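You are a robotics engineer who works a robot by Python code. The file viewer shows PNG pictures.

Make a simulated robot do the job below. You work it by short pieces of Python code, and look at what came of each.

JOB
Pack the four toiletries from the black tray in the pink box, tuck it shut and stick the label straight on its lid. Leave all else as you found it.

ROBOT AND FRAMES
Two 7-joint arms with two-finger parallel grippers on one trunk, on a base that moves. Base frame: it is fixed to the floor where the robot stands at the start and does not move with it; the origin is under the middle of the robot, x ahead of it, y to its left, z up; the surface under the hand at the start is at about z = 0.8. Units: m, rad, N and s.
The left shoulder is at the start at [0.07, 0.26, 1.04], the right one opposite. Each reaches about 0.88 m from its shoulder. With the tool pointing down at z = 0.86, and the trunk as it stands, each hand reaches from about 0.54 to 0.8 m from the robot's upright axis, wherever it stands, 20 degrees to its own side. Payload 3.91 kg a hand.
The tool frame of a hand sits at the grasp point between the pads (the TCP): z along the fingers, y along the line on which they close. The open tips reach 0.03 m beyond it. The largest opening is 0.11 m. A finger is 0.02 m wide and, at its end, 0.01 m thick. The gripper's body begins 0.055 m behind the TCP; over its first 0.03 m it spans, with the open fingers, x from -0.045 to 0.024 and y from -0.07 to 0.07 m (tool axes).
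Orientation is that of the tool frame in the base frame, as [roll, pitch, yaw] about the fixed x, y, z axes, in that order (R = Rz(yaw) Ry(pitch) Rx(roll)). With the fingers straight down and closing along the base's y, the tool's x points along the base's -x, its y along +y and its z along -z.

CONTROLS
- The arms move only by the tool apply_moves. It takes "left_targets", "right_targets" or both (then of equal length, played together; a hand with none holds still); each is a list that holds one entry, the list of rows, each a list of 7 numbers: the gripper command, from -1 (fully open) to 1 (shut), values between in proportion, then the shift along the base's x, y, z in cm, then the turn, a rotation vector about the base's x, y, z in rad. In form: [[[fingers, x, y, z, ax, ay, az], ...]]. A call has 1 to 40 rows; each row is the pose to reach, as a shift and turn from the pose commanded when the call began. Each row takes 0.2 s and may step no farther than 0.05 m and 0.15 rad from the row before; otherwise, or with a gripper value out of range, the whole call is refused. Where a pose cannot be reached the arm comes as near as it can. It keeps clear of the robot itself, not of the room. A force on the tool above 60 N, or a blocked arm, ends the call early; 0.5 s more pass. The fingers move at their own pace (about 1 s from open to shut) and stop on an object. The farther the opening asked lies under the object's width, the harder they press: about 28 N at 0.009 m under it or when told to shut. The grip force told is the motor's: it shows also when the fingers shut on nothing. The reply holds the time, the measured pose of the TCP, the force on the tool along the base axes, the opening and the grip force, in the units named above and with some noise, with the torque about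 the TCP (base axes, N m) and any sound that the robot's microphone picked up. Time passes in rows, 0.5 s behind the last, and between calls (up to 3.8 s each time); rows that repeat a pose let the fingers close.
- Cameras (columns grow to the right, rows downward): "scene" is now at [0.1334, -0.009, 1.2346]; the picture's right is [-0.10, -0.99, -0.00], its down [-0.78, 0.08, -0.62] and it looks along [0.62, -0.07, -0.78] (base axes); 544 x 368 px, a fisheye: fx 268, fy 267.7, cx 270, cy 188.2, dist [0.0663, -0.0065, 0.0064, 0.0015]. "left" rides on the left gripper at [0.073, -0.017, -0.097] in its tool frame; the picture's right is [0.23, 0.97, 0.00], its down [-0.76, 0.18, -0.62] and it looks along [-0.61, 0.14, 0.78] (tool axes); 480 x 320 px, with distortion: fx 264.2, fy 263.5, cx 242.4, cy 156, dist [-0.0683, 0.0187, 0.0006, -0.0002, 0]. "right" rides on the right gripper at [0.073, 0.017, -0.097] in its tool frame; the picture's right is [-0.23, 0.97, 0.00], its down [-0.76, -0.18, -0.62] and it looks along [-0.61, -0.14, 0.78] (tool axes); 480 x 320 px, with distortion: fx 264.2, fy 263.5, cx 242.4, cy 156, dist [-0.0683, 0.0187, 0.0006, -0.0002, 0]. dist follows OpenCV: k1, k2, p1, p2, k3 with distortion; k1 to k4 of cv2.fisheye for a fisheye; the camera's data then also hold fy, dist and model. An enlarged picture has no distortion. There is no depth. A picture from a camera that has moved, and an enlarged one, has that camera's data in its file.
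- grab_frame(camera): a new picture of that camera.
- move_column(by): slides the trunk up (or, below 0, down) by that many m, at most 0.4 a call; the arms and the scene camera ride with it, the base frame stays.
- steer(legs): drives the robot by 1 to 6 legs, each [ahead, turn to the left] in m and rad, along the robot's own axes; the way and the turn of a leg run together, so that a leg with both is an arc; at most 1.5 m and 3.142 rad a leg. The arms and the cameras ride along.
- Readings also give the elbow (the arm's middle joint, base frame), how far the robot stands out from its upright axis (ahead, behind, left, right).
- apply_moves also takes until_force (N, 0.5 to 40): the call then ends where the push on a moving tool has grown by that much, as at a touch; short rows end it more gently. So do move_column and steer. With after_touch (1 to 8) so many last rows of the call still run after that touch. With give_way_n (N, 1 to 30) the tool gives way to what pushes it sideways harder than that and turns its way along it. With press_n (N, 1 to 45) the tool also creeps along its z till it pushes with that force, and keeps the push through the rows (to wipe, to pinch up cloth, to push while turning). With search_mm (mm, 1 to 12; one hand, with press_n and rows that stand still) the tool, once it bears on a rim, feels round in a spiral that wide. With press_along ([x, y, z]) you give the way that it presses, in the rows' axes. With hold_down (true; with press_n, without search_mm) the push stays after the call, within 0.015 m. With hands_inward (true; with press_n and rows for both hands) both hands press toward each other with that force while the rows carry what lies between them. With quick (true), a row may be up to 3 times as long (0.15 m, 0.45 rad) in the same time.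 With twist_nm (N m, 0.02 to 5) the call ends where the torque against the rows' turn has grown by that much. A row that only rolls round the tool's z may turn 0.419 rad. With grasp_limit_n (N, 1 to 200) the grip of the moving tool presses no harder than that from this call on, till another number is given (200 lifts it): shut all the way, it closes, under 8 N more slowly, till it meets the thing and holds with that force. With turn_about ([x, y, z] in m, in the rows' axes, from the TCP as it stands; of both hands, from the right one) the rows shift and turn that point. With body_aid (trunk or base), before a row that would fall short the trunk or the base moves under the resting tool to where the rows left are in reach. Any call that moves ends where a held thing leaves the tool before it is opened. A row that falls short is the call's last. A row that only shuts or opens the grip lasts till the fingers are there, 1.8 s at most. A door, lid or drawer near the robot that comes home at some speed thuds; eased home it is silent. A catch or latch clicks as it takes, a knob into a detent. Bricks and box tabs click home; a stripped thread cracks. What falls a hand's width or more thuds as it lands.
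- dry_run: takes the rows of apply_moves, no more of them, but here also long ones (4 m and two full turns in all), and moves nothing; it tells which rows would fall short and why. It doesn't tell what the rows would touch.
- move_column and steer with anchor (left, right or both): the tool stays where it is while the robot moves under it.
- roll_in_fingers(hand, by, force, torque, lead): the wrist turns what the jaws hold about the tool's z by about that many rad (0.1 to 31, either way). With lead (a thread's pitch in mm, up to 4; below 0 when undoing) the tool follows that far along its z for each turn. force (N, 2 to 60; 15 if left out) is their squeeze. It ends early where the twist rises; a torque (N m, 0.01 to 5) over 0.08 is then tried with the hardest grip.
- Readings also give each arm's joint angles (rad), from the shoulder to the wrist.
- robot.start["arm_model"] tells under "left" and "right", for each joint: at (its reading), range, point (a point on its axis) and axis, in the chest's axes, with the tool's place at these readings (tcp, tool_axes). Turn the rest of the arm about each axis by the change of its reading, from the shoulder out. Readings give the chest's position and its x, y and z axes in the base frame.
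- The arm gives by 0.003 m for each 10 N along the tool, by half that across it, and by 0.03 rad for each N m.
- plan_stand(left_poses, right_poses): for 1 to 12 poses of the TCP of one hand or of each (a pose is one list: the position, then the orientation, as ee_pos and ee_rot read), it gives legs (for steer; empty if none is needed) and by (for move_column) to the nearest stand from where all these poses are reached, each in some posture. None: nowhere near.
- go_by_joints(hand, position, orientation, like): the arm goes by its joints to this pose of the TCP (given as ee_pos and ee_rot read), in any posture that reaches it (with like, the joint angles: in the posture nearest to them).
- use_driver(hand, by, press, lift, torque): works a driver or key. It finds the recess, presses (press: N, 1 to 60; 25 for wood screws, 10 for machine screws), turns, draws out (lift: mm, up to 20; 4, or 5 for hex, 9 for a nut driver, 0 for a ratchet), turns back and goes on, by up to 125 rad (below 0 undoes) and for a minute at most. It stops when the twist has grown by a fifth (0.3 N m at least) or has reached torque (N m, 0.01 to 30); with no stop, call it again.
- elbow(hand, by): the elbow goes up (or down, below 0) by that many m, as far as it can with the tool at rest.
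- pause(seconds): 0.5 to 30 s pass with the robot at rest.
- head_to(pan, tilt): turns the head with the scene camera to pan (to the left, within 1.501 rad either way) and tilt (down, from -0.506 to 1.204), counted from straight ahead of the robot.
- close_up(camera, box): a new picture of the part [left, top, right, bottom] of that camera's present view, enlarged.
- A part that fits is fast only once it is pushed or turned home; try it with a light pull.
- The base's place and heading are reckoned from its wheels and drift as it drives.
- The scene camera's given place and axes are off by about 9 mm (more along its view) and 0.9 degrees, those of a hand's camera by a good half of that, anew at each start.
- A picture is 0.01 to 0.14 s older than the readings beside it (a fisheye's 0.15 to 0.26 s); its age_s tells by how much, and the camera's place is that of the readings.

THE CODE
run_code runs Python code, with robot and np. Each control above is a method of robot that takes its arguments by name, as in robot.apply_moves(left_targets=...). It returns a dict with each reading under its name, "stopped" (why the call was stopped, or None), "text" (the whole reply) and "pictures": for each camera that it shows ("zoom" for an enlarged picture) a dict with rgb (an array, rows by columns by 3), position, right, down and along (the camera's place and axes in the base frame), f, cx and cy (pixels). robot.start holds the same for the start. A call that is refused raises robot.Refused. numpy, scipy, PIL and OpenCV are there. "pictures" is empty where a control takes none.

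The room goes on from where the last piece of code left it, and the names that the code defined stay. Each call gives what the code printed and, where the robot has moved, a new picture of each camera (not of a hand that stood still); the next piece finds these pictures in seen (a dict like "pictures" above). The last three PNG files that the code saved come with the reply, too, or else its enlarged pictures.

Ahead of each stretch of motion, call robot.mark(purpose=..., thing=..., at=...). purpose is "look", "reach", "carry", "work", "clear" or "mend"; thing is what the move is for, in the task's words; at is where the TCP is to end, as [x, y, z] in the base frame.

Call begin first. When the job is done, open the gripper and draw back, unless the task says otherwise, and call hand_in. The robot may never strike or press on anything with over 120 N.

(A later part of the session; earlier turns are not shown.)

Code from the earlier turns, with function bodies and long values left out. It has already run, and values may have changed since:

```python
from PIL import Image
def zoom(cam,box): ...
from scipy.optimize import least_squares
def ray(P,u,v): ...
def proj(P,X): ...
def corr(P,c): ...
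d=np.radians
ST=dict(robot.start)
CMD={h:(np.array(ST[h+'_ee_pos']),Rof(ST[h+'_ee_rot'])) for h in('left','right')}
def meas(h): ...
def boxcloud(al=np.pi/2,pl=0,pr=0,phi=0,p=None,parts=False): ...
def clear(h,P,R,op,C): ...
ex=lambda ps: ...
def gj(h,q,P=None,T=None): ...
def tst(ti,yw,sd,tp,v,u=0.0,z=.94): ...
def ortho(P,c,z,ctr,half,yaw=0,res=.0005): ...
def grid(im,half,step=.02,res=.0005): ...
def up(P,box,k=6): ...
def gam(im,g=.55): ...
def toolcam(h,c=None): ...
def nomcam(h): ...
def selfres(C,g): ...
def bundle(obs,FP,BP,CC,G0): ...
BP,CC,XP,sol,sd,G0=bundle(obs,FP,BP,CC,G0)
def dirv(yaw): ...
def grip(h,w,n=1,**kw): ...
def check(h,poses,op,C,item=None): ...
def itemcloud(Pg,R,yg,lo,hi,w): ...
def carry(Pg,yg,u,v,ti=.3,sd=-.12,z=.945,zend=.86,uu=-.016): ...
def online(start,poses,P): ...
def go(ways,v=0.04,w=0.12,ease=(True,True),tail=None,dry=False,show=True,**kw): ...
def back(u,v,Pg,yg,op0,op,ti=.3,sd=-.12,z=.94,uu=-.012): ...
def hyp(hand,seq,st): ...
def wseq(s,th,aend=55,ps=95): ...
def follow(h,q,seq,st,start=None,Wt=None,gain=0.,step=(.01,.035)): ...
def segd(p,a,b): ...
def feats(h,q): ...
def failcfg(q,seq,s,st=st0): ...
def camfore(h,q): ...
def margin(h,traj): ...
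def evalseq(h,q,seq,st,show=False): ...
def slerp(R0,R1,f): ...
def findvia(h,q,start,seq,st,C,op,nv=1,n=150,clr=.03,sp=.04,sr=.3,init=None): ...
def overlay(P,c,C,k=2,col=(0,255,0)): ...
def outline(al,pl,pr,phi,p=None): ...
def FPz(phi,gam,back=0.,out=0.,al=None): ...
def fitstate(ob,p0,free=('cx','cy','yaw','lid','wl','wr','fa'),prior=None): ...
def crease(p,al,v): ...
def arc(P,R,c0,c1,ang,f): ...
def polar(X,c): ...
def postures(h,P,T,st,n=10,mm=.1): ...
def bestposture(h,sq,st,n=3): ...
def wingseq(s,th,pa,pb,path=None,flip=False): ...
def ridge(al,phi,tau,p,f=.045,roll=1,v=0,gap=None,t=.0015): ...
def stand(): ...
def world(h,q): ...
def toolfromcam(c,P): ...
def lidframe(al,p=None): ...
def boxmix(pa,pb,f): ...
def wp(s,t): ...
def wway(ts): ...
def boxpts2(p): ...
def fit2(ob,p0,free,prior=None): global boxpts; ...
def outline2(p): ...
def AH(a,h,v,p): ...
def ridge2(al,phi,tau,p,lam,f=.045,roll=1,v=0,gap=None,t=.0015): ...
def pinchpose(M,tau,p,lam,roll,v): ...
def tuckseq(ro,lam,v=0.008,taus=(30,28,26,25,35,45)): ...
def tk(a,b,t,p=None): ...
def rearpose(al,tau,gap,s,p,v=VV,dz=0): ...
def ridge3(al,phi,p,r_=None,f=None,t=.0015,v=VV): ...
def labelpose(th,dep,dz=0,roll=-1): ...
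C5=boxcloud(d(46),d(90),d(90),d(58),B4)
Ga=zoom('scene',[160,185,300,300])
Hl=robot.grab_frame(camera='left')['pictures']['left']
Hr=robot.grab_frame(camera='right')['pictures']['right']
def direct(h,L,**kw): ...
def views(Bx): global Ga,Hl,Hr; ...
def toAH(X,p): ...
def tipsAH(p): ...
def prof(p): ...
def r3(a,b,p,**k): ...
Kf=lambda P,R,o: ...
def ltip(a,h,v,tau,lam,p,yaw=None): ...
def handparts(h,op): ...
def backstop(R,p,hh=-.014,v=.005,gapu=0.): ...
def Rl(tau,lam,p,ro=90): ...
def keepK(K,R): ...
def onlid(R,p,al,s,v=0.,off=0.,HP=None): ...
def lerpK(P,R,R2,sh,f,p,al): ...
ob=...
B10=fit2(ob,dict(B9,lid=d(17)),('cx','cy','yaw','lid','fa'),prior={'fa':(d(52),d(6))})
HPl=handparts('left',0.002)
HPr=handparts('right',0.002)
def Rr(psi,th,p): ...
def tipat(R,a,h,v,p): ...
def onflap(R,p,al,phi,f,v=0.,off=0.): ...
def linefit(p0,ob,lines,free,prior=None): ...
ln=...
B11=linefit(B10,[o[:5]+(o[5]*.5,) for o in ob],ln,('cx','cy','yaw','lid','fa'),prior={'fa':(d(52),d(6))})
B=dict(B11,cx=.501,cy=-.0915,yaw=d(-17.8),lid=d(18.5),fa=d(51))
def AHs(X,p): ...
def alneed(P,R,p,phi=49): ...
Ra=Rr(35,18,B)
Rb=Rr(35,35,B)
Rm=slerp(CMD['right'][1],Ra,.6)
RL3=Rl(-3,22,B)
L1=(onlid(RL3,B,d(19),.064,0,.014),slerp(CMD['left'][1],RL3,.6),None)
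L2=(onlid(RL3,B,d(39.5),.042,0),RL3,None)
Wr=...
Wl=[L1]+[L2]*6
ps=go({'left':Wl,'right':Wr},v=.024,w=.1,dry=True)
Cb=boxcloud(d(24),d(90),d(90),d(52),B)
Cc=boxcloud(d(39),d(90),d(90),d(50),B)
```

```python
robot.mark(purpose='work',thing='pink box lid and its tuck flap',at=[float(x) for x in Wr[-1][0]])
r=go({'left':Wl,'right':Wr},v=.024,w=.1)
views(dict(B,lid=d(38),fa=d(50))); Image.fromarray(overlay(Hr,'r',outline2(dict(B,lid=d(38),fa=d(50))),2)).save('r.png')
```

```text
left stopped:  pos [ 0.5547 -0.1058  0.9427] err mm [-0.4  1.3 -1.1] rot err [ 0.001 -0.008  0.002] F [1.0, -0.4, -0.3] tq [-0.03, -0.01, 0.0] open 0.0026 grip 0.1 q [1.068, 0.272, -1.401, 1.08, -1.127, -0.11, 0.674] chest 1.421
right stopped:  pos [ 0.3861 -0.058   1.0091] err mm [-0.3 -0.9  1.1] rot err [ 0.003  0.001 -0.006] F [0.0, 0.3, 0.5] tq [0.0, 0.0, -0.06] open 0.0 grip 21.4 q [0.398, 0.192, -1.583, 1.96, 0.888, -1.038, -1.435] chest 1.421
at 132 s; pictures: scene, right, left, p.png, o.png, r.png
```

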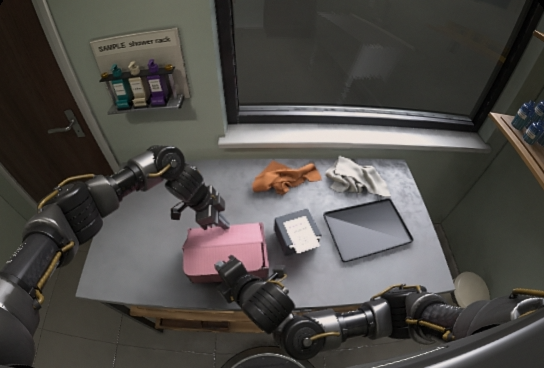

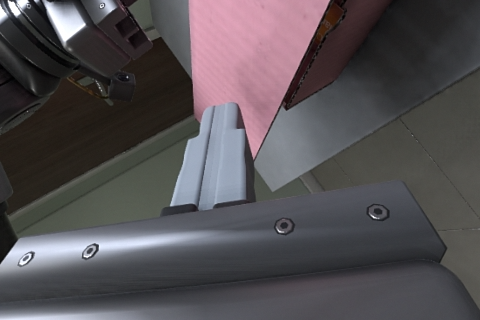

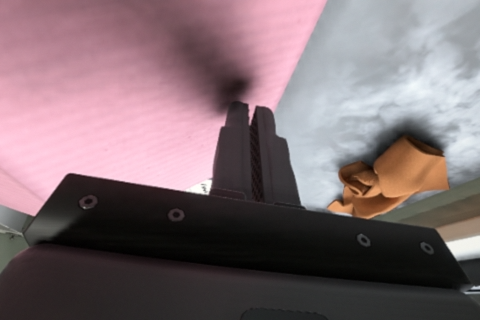

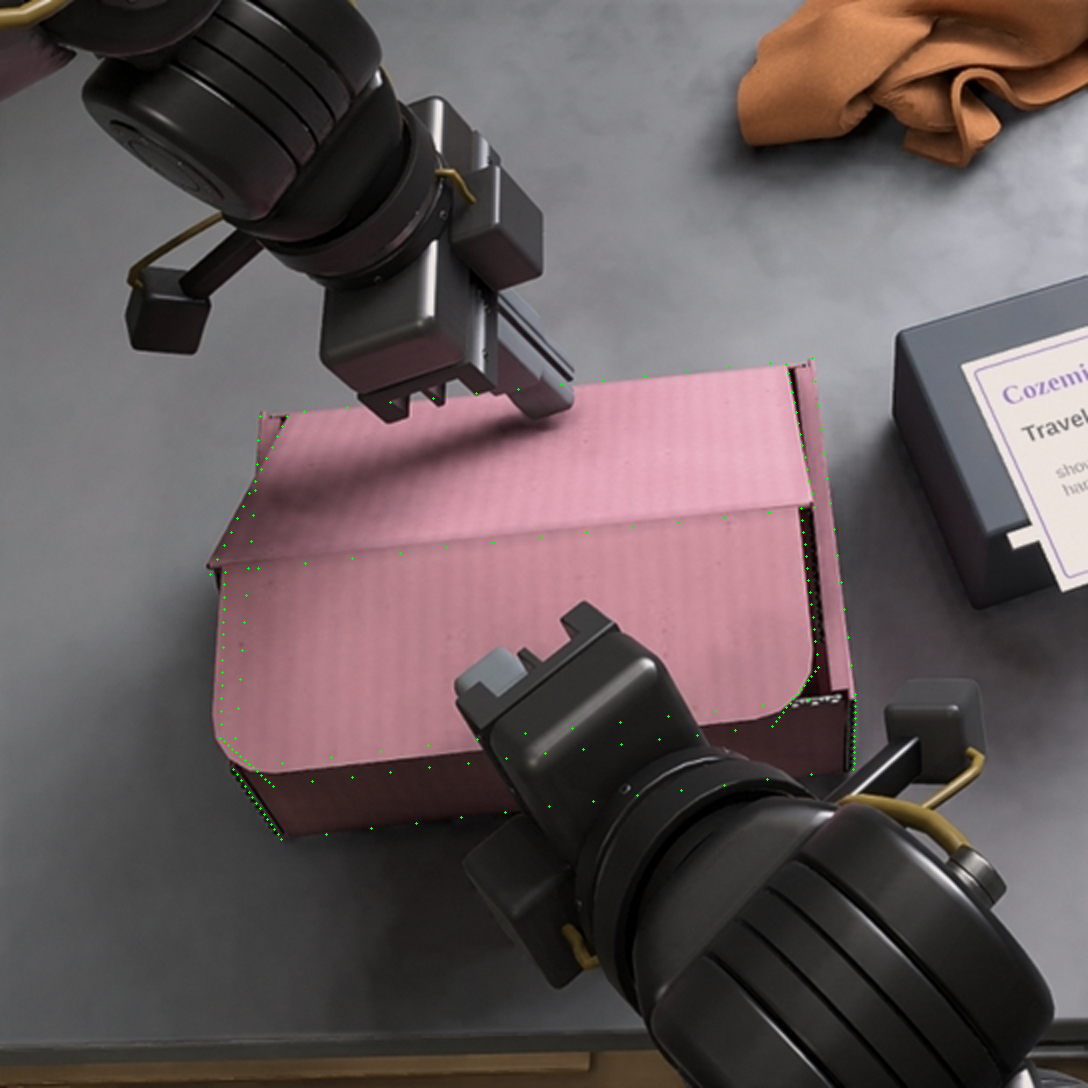

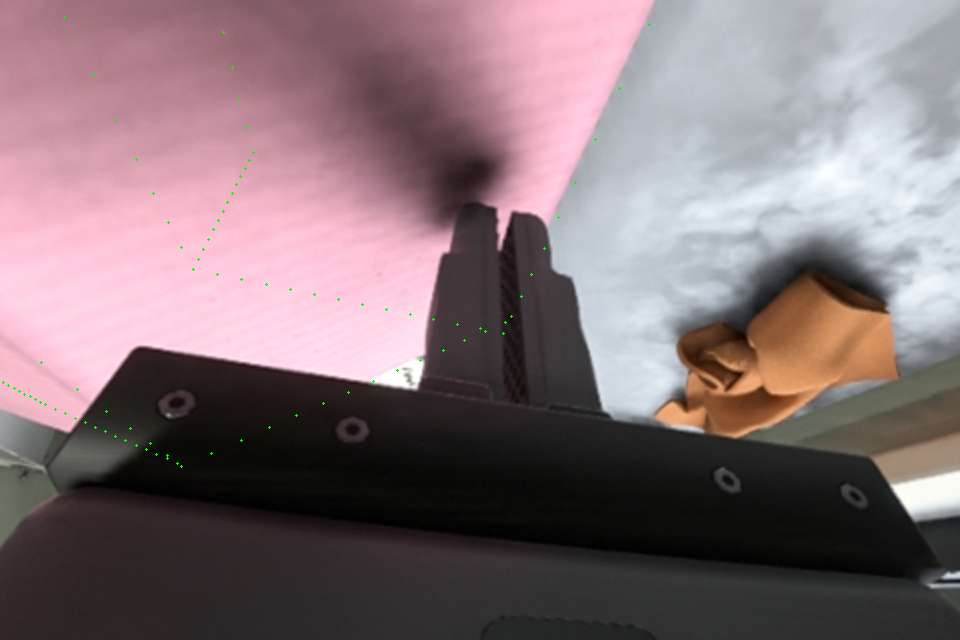

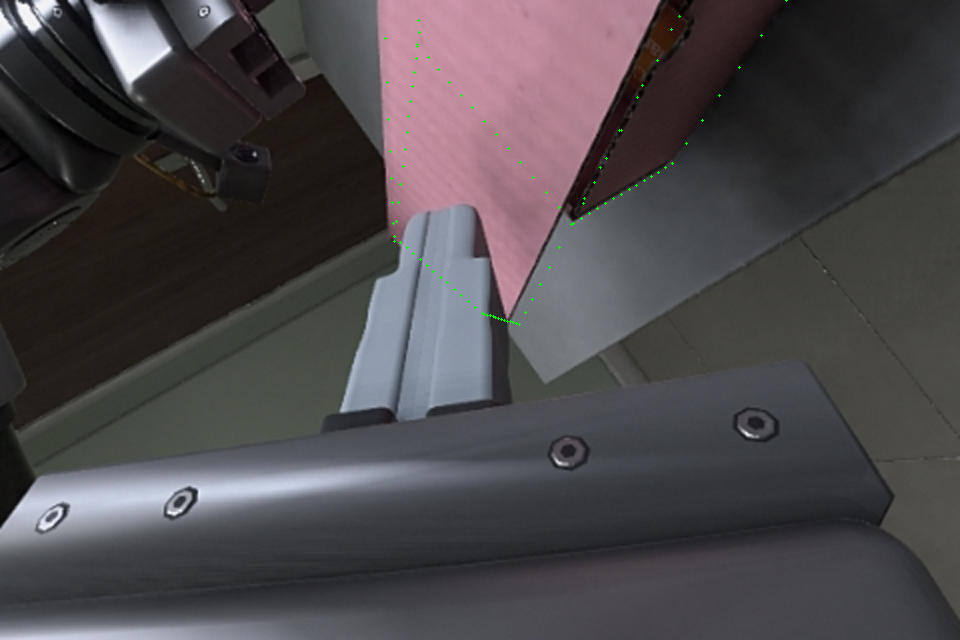

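```python
Wp=[(onflap(Rb,B,39,ph,f,0,0),Rb,None) for ph,f in((48,.058),(62,.057),(76,.056),(90,.055),(103,.053),(115,.052))]
print([toAH(P+.03*R[:,2],B).round(3) for P,R,_ in Wp])
robot.mark(purpose='work',thing='tuck flap of the pink box',at=[float(x) for x in Wp[-1][0]])
r=go({'right':Wp},v=.009,w=.1)
print(r['left_contact_force'],r['left_torque'],r['left_ee_pos'])
Bv=dict(B,lid=d(38),fa=d(114)); views(Bv); Image.fromarray(overlay(Hr,'r',outline2(Bv),2)).save('r.png')
```

```text
[array([0.173, 0.095, 0.012]), array([0.169, 0.081, 0.012]), array([0.161, 0.07 , 0.012]), array([0.151, 0.06 , 0.012]), array([0.151, 0.037, 0.005]), array([0.14 , 0.034, 0.005])]
right stopped:  pos [ 0.4161 -0.0766  0.9368] err mm [-1.3 -1.9  0.4] rot err [ 0.005  0.002 -0.002] F [-2.7, 1.4, -0.3] tq [0.01, 0.07, 0.01] open 0.0 grip 22.3 q [0.393, 0.236, -1.503, 1.716, 0.532, -0.829, -1.094] chest 1.421
[1.8, 0.2, 1.1] [0.01, -0.03, 0.04] [0.555, -0.1081, 0.9426]
at 135 s; pictures: scene, right, p.png, o.png, r.png
```

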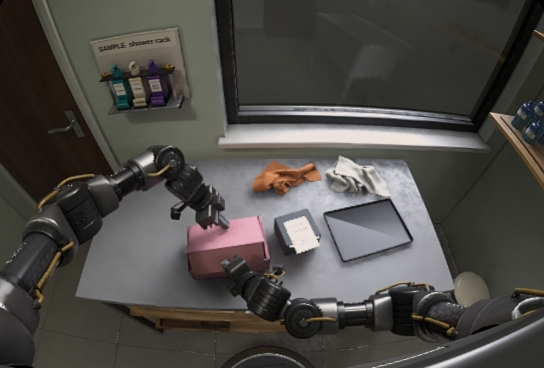

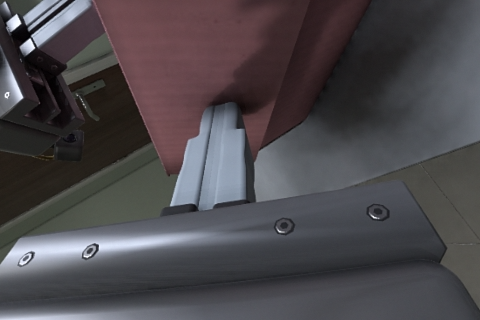

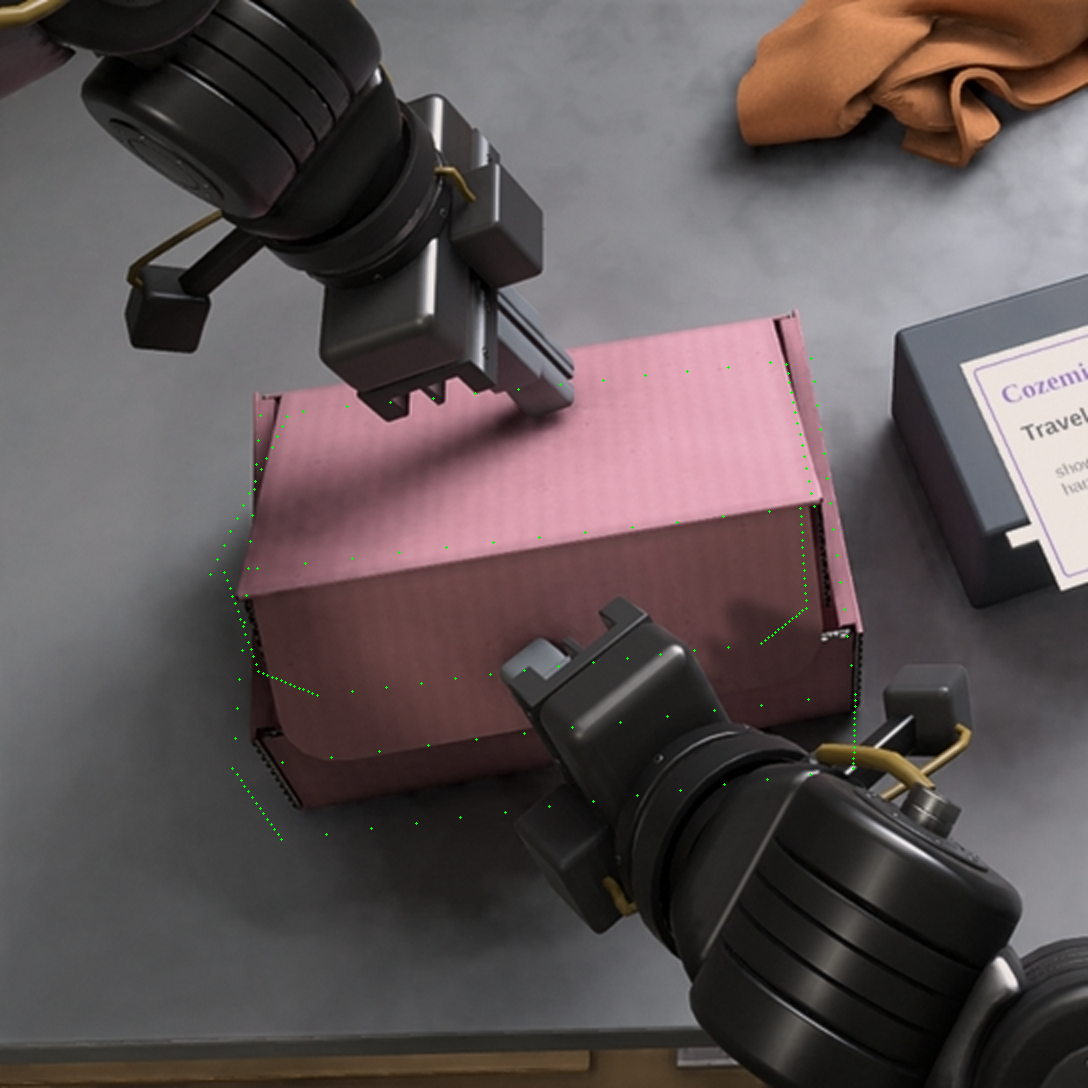

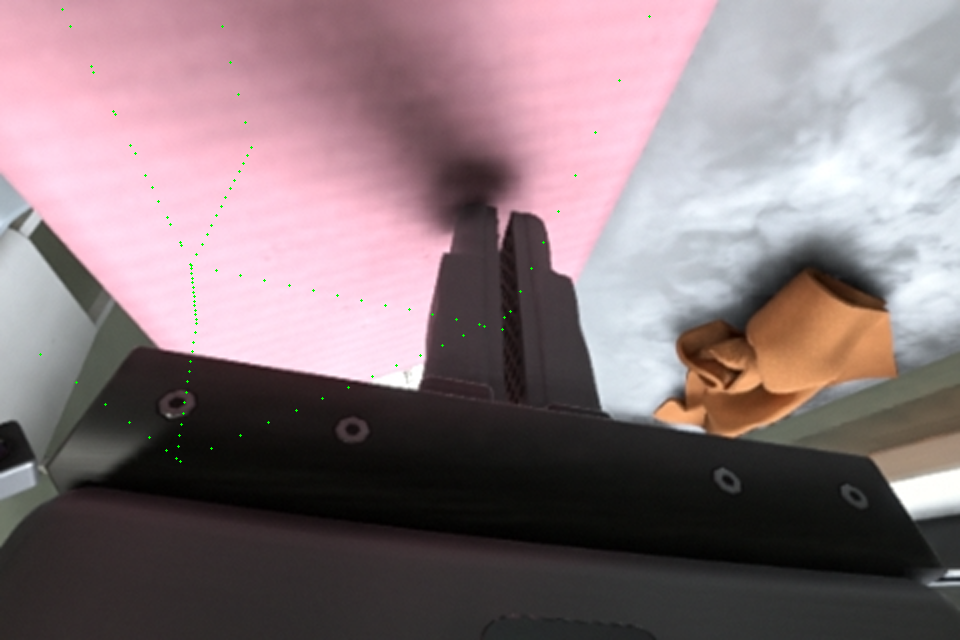

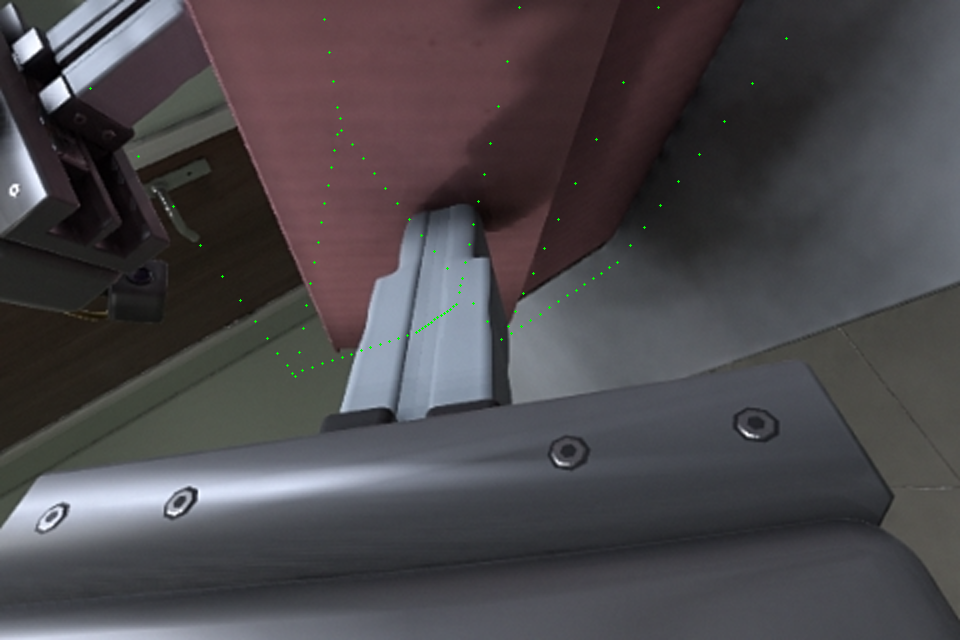

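```python
ob=[('s',Ga,'BLt',255/2,392/2,1),('s',Ga,'BRt',797/2,310/2,1),('s',Ga,'FRt',863/2,628/2,1),('s',Ga,'FRb',858/2,708/2,1),('s',Ga,'FLt',251/2,739/2,1),('s',Ga,'FLb',298/2,809/2,1),('s',Ga,'lid1L',238/2,597/2,1),('s',Ga,'lid1R',822/2,499/2,1),('r',Hr,'lid1L',338/2,351/2,1),('r',Hr,'FLb',607/2,242/2,.6)]
ln=[('l',Hl,'lid0L','lid0R',718/2,0,1),('l',Hl,'lid0L','lid0R',582/2,285/2,1),('l',Hl,'lid1L','lid1R',0,175/2,1),('l',Hl,'lid1L','lid1R',158/2,345/2,1),('r',Hr,'lid1L','lid1R',187/2,0,1),('r',Hr,'f2L','f2R',618/2,0,1),('r',Hr,'f2L','f2R',520/2,295/2,1),('s',Ga,'f2L','f2R',360/2,759/2,1),('s',Ga,'f2L','f2R',520/2,731/2,1),('r',Hr,'FLb','FRb',743/2,0,1)]
B12=linefit(dict(B,lid=d(29),fa=d(95)),ob,ln,('cx','cy','yaw','lid','fa'))
print(prof(B12))
for h,HP in(('left',HPl),('right',HPr)):
    P,R=meas(h); print(h,toAH(P+.03*R[:,2],B12).round(4))
Image.fromarray(overlay(Ga,'s',outline2(B12),2)).save('p.png'); Image.fromarray(overlay(Hr,'r',outline2(B12),2)).save('r.png')
Z=zoom('right',[220,0,400,170]); Image.fromarray(gam(Z['rgb'],.6) if callable(gam) else Z['rgb']).save('o.png')
```

```text
{'cx': 0.5177, 'cy': -0.0984, 'yaw': -14.2, 'lid': 28.6, 'fa': 86.0} res [-0.3  0.8 -0.2  0.1 -0.4  0.4  0.3 -0.1  0.1 -0.2  0.   0.5 -0.2  1.1  0.2  0.8 -2.4  0.4  0.9 -0.6 -0.1 -3.   2.5  1.4  0.1 -0.1  0.1  0.2  0.3  1.2]
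(array([0.1302, 0.071 ]), array([0.1704, 0.008 ]))
left [ 0.0388  0.0297 -0.0113]
right [0.1582 0.0345 0.009 ]
at 135 s; pictures: p.png, r.png, o.png
```

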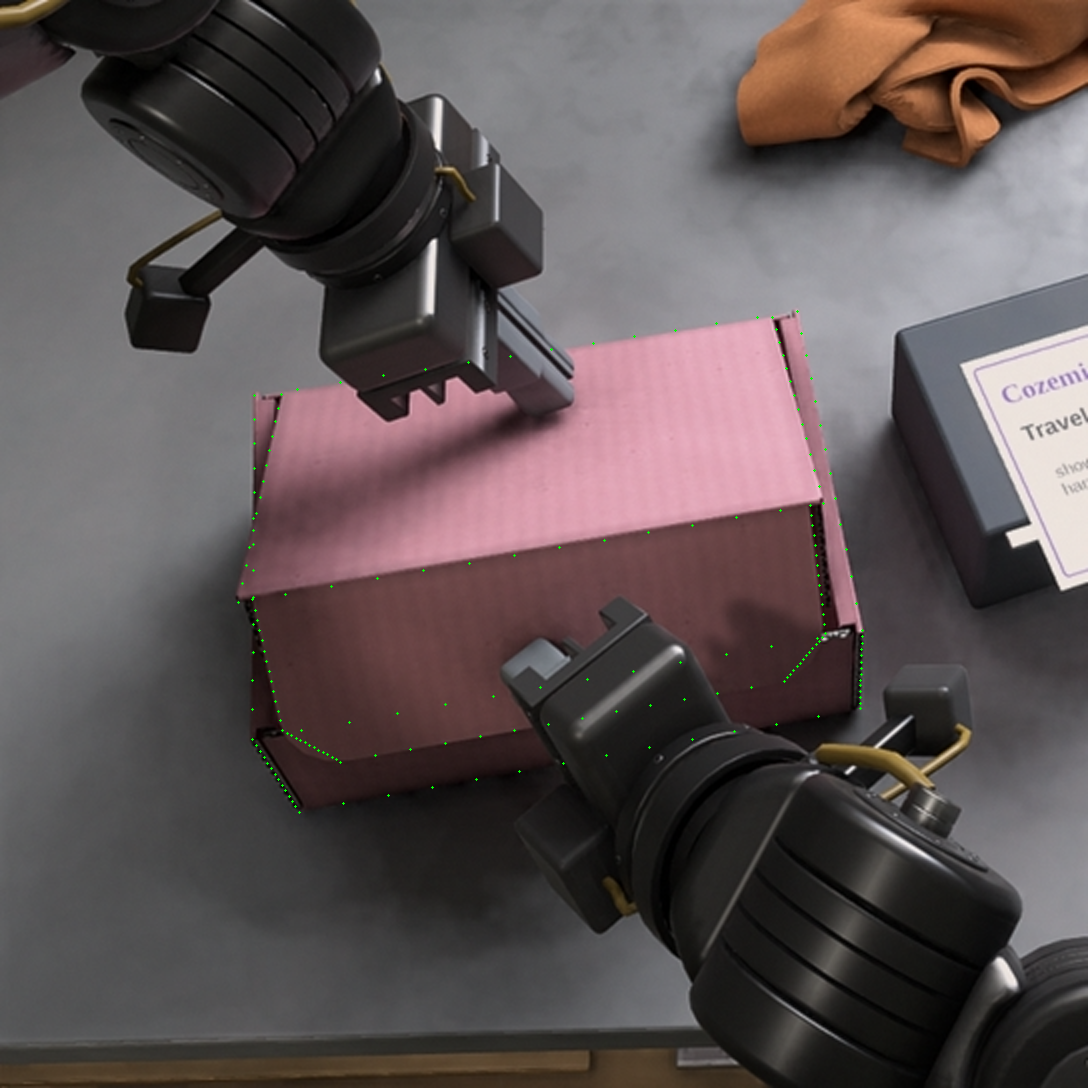

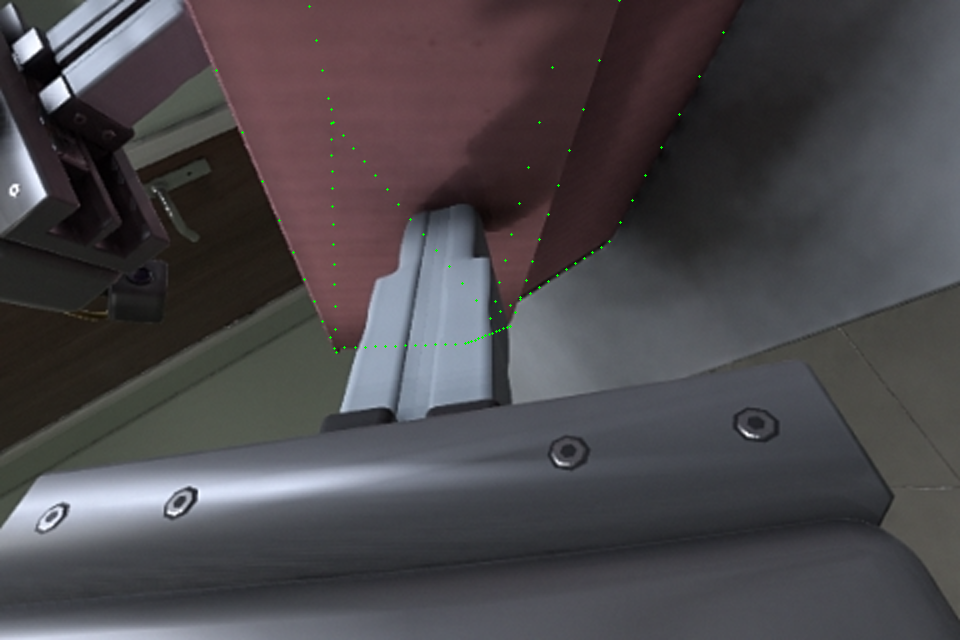

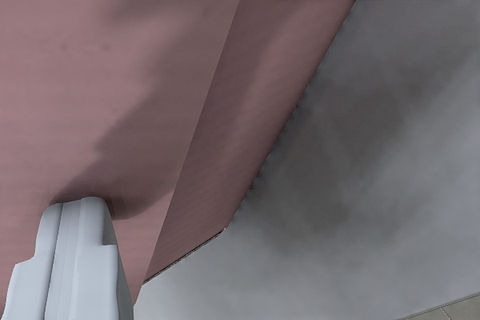

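```python
B=B12
Pl0,Rl0=CMD['left']; Pr0,Rr0=CMD['right']
def chain(al,ph,f,p):
    rid,tip=prof(dict(p,lid=d(al),fa=d(ph))); return rid+(tip-rid)*f/p['FL']
Kr=np.array([0,0,.03]); Fr=HPr['fingers']; 
h_,e_,n_,y_=lidframe(B['lid'],B); fd=e_*np.cos(B['fa'])+n_*np.sin(B['fa']); fn=-e_*np.sin(B['fa'])+n_*np.cos(B['fa'])
Kr=Fr[np.argmax((Fr@Rr0.T)@(fn+.3*fd))]; K0=Pr0+Rr0@Kr; k0=toAH(K0,B); f0=(K0-h_-e_*B['L'])@fd; print('right corner',Kr,k0.round(4),'f',f0,'depth',(K0-h_-e_*B['L'])@fn)
Fl=HPl['fingers']; Kl=Fl[np.argmax((Fl@Rl0.T)@n_)]; l0=toAH(Pl0+Rl0@Kl,B); print('left corner',l0.round(4),np.degrees(np.arctan2(l0[1]-.0013,l0[0])))
c0=chain(28.6,86,f0,B); ea=-dirv(B['yaw']); ez=np.array([0,0,1.])
psi=np.degrees(np.arctan2(Rr0[1,2],Rr0[0,2])-B['yaw']); print(psi)
def rp(al,ph,f,th):
    c=chain(al,ph,f,B)-c0; R=Rr(psi,th,B); return (K0+ea*c[0]+ez*c[1]-R@Kr,R,None)
def lp(al,ds=0.,da=0.):
    s=np.hypot(*l0[:2]); a0=np.arctan2(l0[1],l0[0]); a1=a0+d(al-28.6); return (Pl0+ea*((s+ds)*np.cos(a1)-l0[0]+da)+ez*((s+ds)*np.sin(a1)-l0[1]),Rl0,None)
Wr=[rp(33,90,f0-.002,30),rp(35,100,f0-.005,22),rp(35,113,f0-.008,14)]; Wl=[lp(32),lp(34.5),lp(34.5)]
print([toAH(P+R@Kr,B).round(4) for P,R,_ in Wr])
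print(evalseq('right',np.array(ST['right_joint angles']),[w[:2] for w in Wr],stand()))
ps=go({'left':Wl,'right':Wr},v=.006,w=.06,dry=True)
```

```text
right corner [0.01  0.011 0.03 ] [ 0.1576  0.0251 -0.0006] f 0.053385049238885346 depth 0.0015885441980590584
left corner [ 0.0495  0.0277 -0.0002] 28.085346251972204
31.382503713358563
[array([ 0.151 ,  0.0368, -0.0006]), array([ 0.1405,  0.0403, -0.0006]), array([ 0.1295,  0.0398, -0.0006])]
(np.float64(0.425115355416863), 2, np.float64(0.151), array([ 0.3606,  0.2251, -1.5591,  1.5242,  0.7383, -0.3337, -1.1127]))
9 rows; DRY: every row is in reach
at 135 s; pictures: scene
```

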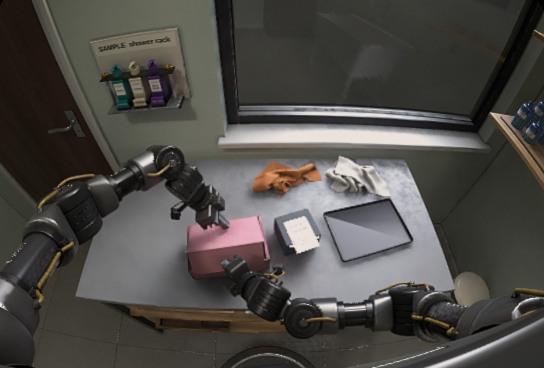

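```python
robot.mark(purpose='work',thing='tuck flap of the pink box',at=[float(x) for x in Wr[-1][0]])
r=go({'left':Wl,'right':Wr},v=.005,w=.05)
Bv=dict(B,lid=d(34.5),fa=d(112)); views(Bv); Image.fromarray(overlay(Hr,'r',outline2(Bv),2)).save('r.png')
```

```text
left stopped:  pos [ 0.5587 -0.1073  0.9484] err mm [ 0.6  0.5 -0.3] rot err [-0.003 -0.01   0.001] F [4.6, -1.7, 2.3] tq [-0.04, -0.12, 0.07] open 0.002 grip 0.0 q [1.079, 0.276, -1.396, 1.087, -1.134, -0.11, 0.681] chest 1.421
right stopped:  pos [ 0.4346 -0.0851  0.9429] err mm [-2.1 -1.2  0.1] rot err [0.005 0.007 0.002] F [-4.3, 2.4, -0.5] tq [0.04, 0.05, 0.06] open 0.0 grip 21.8 q [0.361, 0.232, -1.567, 1.538, 0.742, -0.34, -1.108] chest 1.421
at 137 s; pictures: scene, right, left, p.png, o.png, r.png
```

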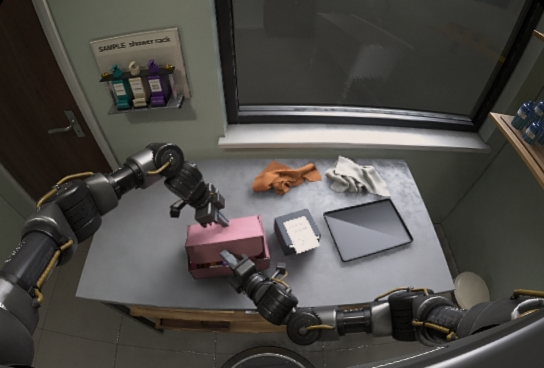

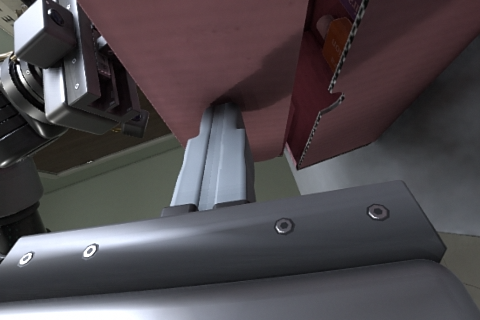

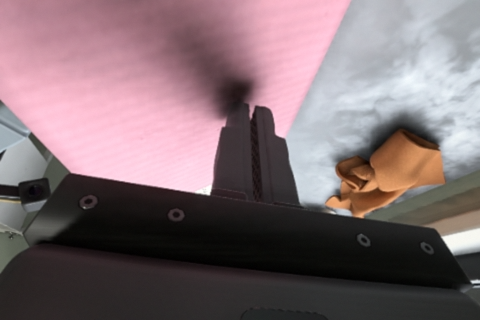

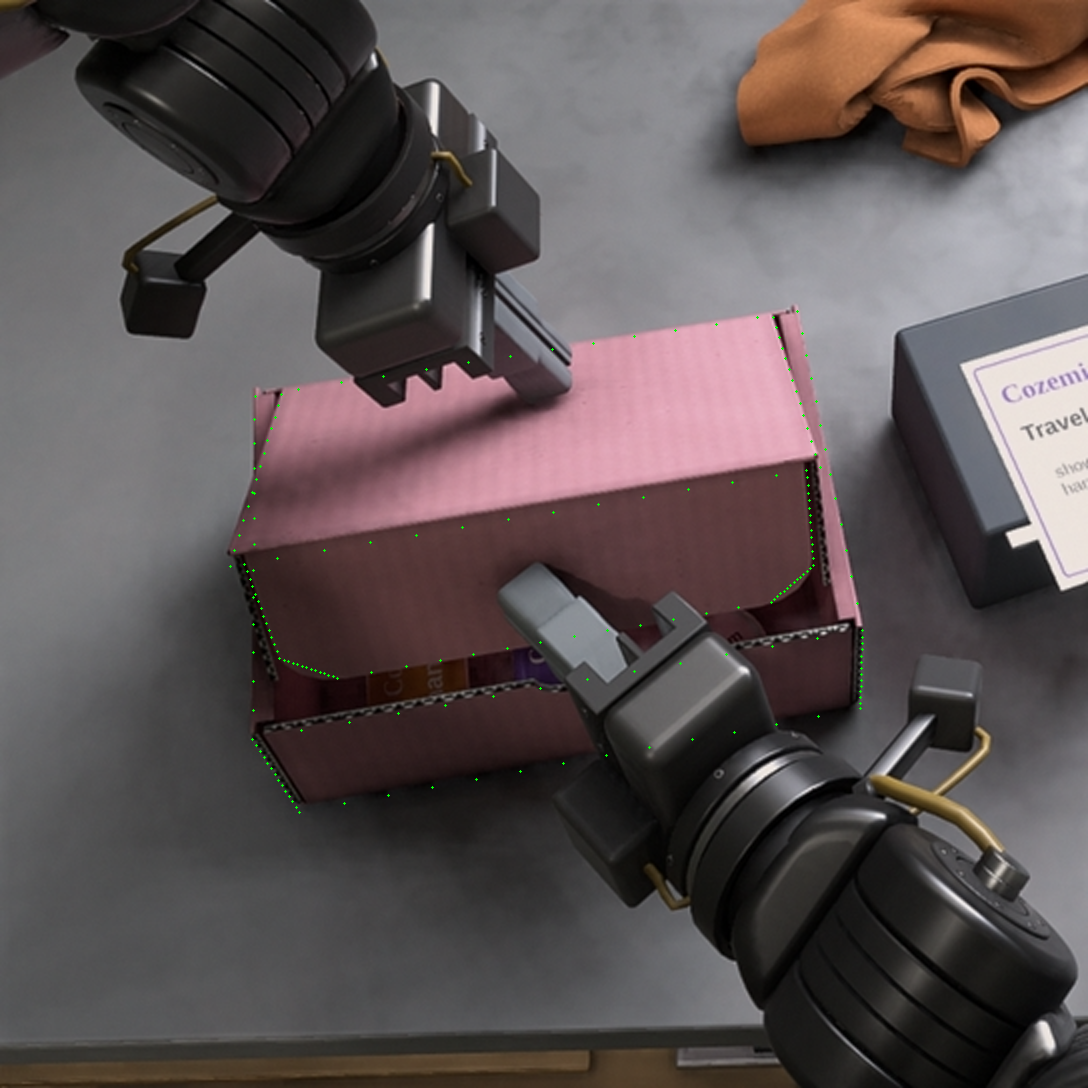

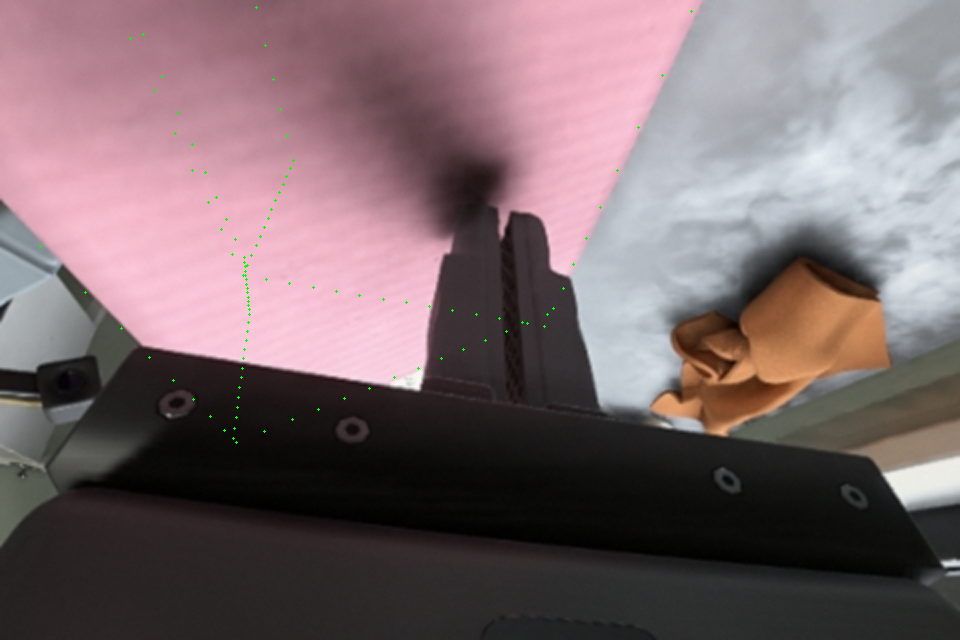

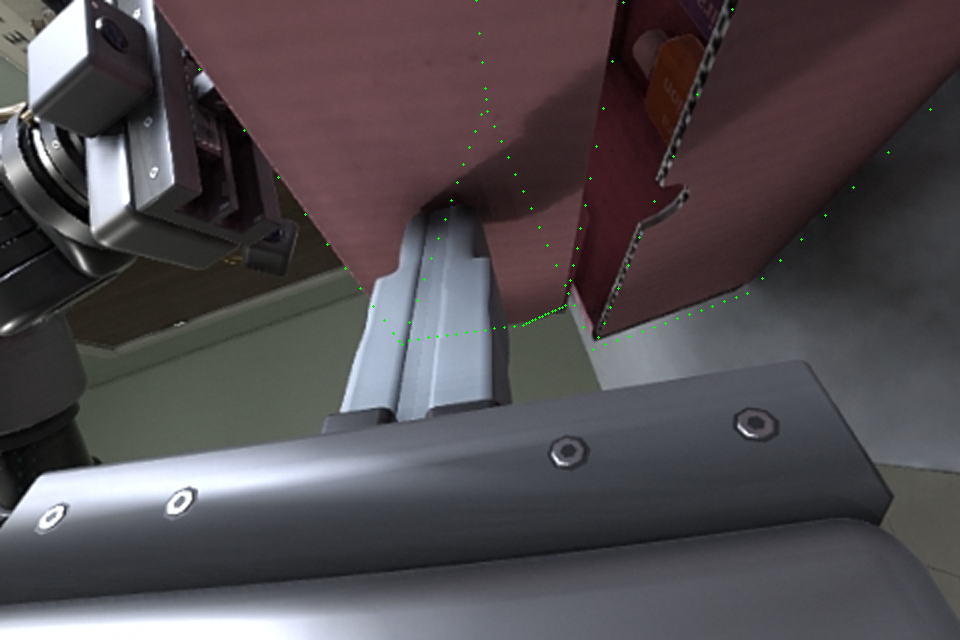

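```python
Wr=[rp(29,113.5,f0-.009,10),rp(22,111,f0-.011,8)]; Wl=[lp(28.5),lp(21.5)]
print([toAH(P+R@Kr,B).round(4) for P,R,_ in Wr],evalseq('right',np.array(ST['right_joint angles']),[w[:2] for w in Wr],stand()))
print(clear('right',*Wr[-1][:2],0.,{'w':boxcloud(d(22),d(90),d(90),d(110),B)['walls']}))
robot.mark(purpose='work',thing='pink box lid and its tuck flap',at=[float(x) for x in Wr[-1][0]])
r=go({'left':Wl,'right':Wr},v=.005,w=.05,until_force=9)
Bv=dict(B,lid=d(22),fa=d(110)); views(Bv); Image.fromarray(overlay(Hr,'r',outline2(Bv),2)).save('r.png')
```

```text
[array([ 0.1326,  0.0268, -0.0006]), array([ 0.1368,  0.0123, -0.0006])] (np.float64(0.37811686476611284), 2, np.float64(0.172), array([ 0.3102,  0.1781, -1.5783,  1.3252,  0.8088, -0.1012, -1.0475]))
{'fingers-w': np.float64(0.013263951829184188), 'body-w': np.float64(0.051994960772755644), 'wrist-w': np.float64(0.0886718501877509), 'cam-w': np.float64(0.046397076909331245), 'table': np.float64(0.05868781761825703)}
left stopped:  pos [ 0.553  -0.1062  0.9376] err mm [0.8 0.1 0.2] rot err [-0.001 -0.004  0.003] F [2.3, -0.3, 5.9] tq [0.0, -0.03, 0.01] open 0.0024 grip 0.2 q [1.059, 0.274, -1.401, 1.079, -1.121, -0.113, 0.67] chest 1.421
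right stopped:  pos [ 0.4255 -0.0827  0.913 ] err mm [-2.5 -0.   0.6] rot err [0.004 0.004 0.004] F [-4.4, 2.7, 0.4] tq [0.01, 0.01, 0.09] open 0.0 grip 22.1 q [0.305, 0.185, -1.574, 1.339, 0.801, -0.105, -1.051] chest 1.421
at 139 s; pictures: scene, right, left, p.png, o.png, r.png
```

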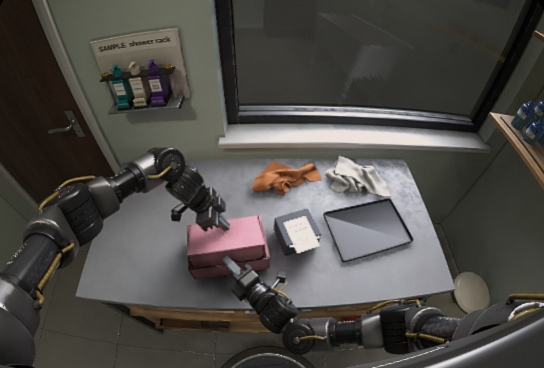

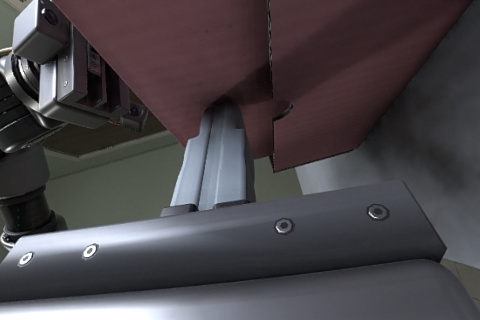

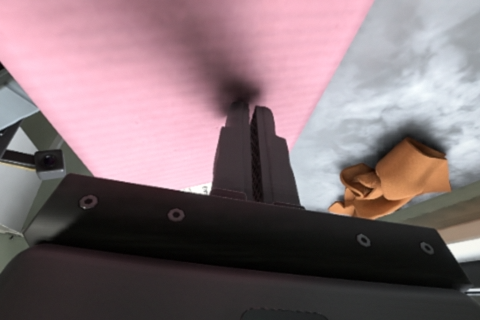

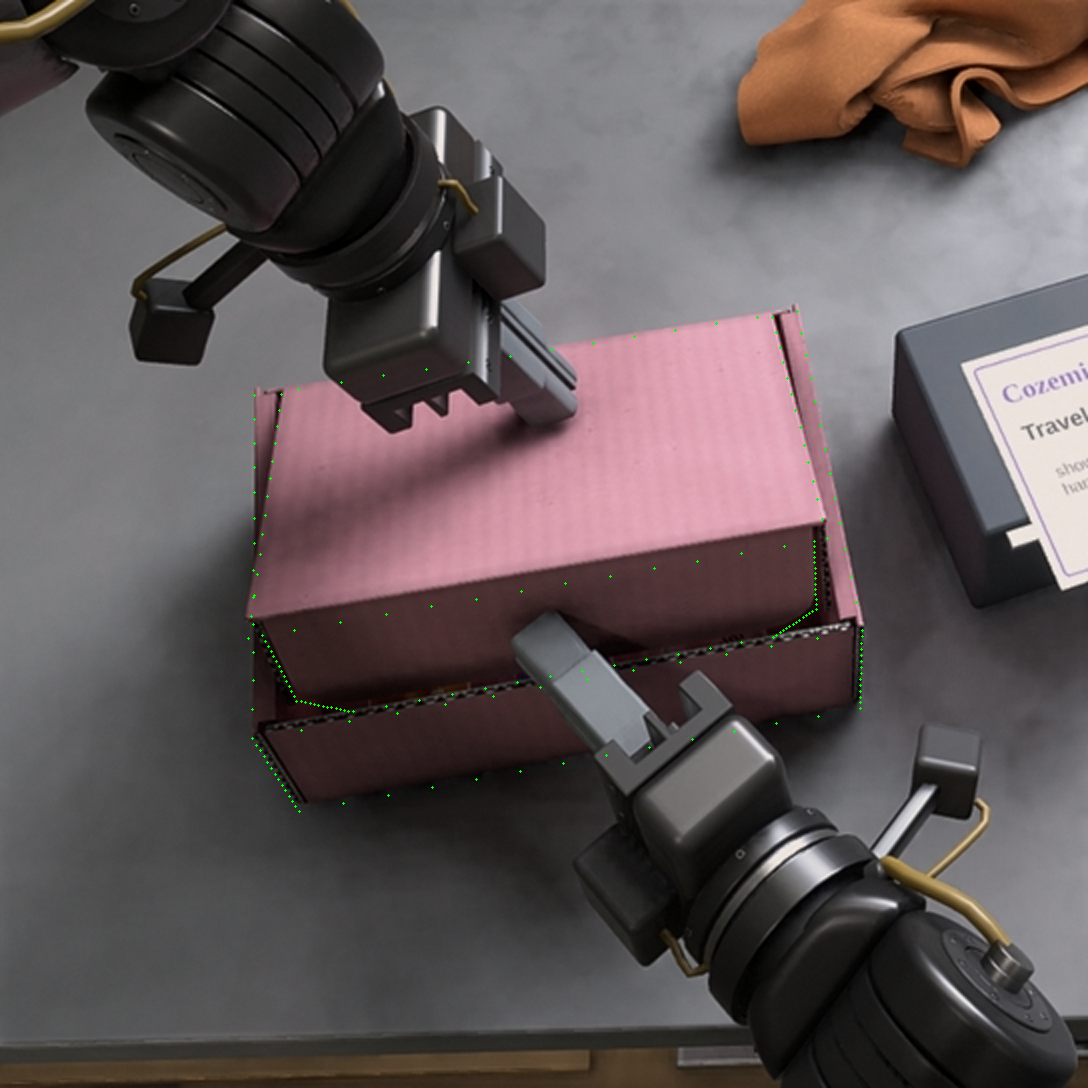

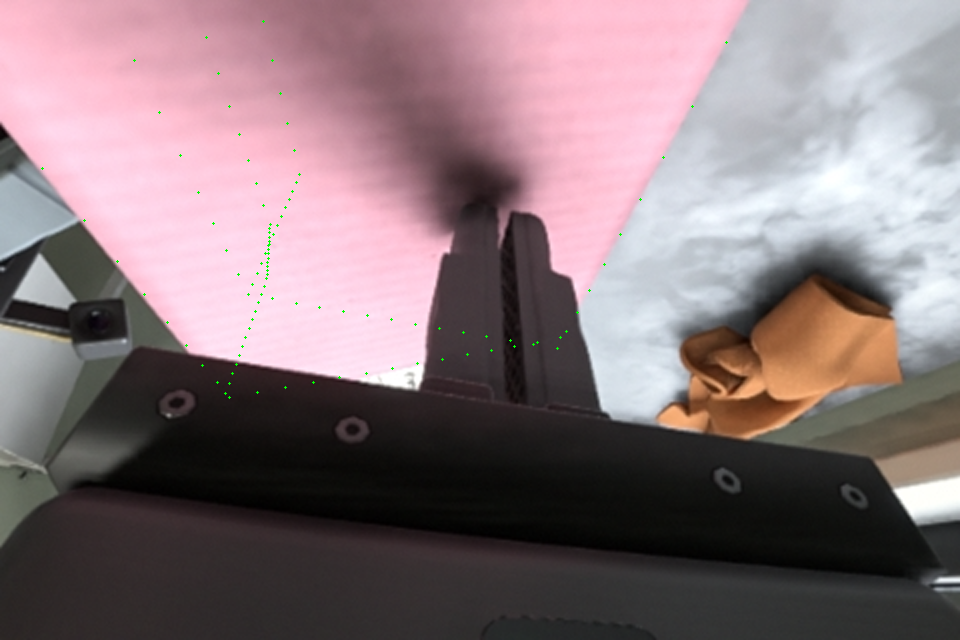

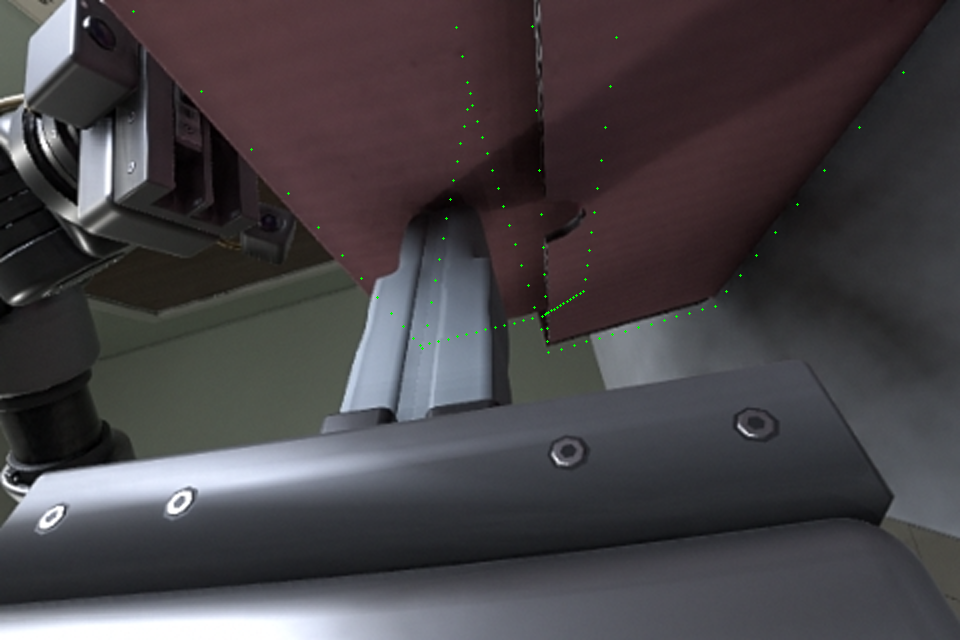

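```python
Pr1,Rr1=CMD['right']; ev=np.cross(ez,-ea)
Pl1,Rl1=CMD['left']; RL4=Rl(4,22,B)
def lp2(al,R): 
    P,_,_=lp(al); return (P+Rl0@Kl-R@Kl,R,None)
Wr=[(Pr1+ea*.02+ez*.002,Rr1,None),(Pr1+ea*.045-ev*.012,Rr1,None)]; Wl=[lp2(18,slerp(Rl1,RL4,.3)),lp2(-1.5,RL4)]
print(toAH(Wl[-1][0]+RL4@Kl,B))
robot.mark(purpose='work',thing='pink box lid',at=[float(x) for x in Wl[-1][0]])
r=go({'left':Wl,'right':Wr},v=.005,w=.05,until_force=12)
P,R=meas('left'); print(toAH(P+R@Kl,B))
Bv=dict(B,cx=B['cx']+.003,cy=B['cy']-.001,lid=d(0),fa=d(90)); views(Bv); Image.fromarray(overlay(Hr,'r',outline2(Bv),2)).save('r.png')
```

```text
[ 0.0567 -0.0008 -0.0002]
left stopped:  pos [ 0.5443 -0.1036  0.9162] err mm [-0.5 -0.5 -0.2] rot err [-0.001  0.005 -0.002] F [-1.0, -0.8, 4.2] tq [0.02, 0.05, 0.01] open 0.0029 grip 0.7 q [0.981, 0.34, -1.414, 1.243, -0.967, -0.283, 0.759] chest 1.4207
right stopped:  pos [ 0.381  -0.0851  0.9153] err mm [-0.4 -1.8  2.9] rot err [ 0.001  0.004 -0.001] F [-0.6, -0.3, 0.1] tq [-0.04, 0.01, -0.02] open 0.0 grip 22.0 q [0.25, 0.239, -1.628, 1.438, 0.887, -0.105, -1.117] chest 1.4207
[ 0.0572 -0.001  -0.0008]
at 142 s; pictures: scene, right, left, p.png, o.png, r.png
```

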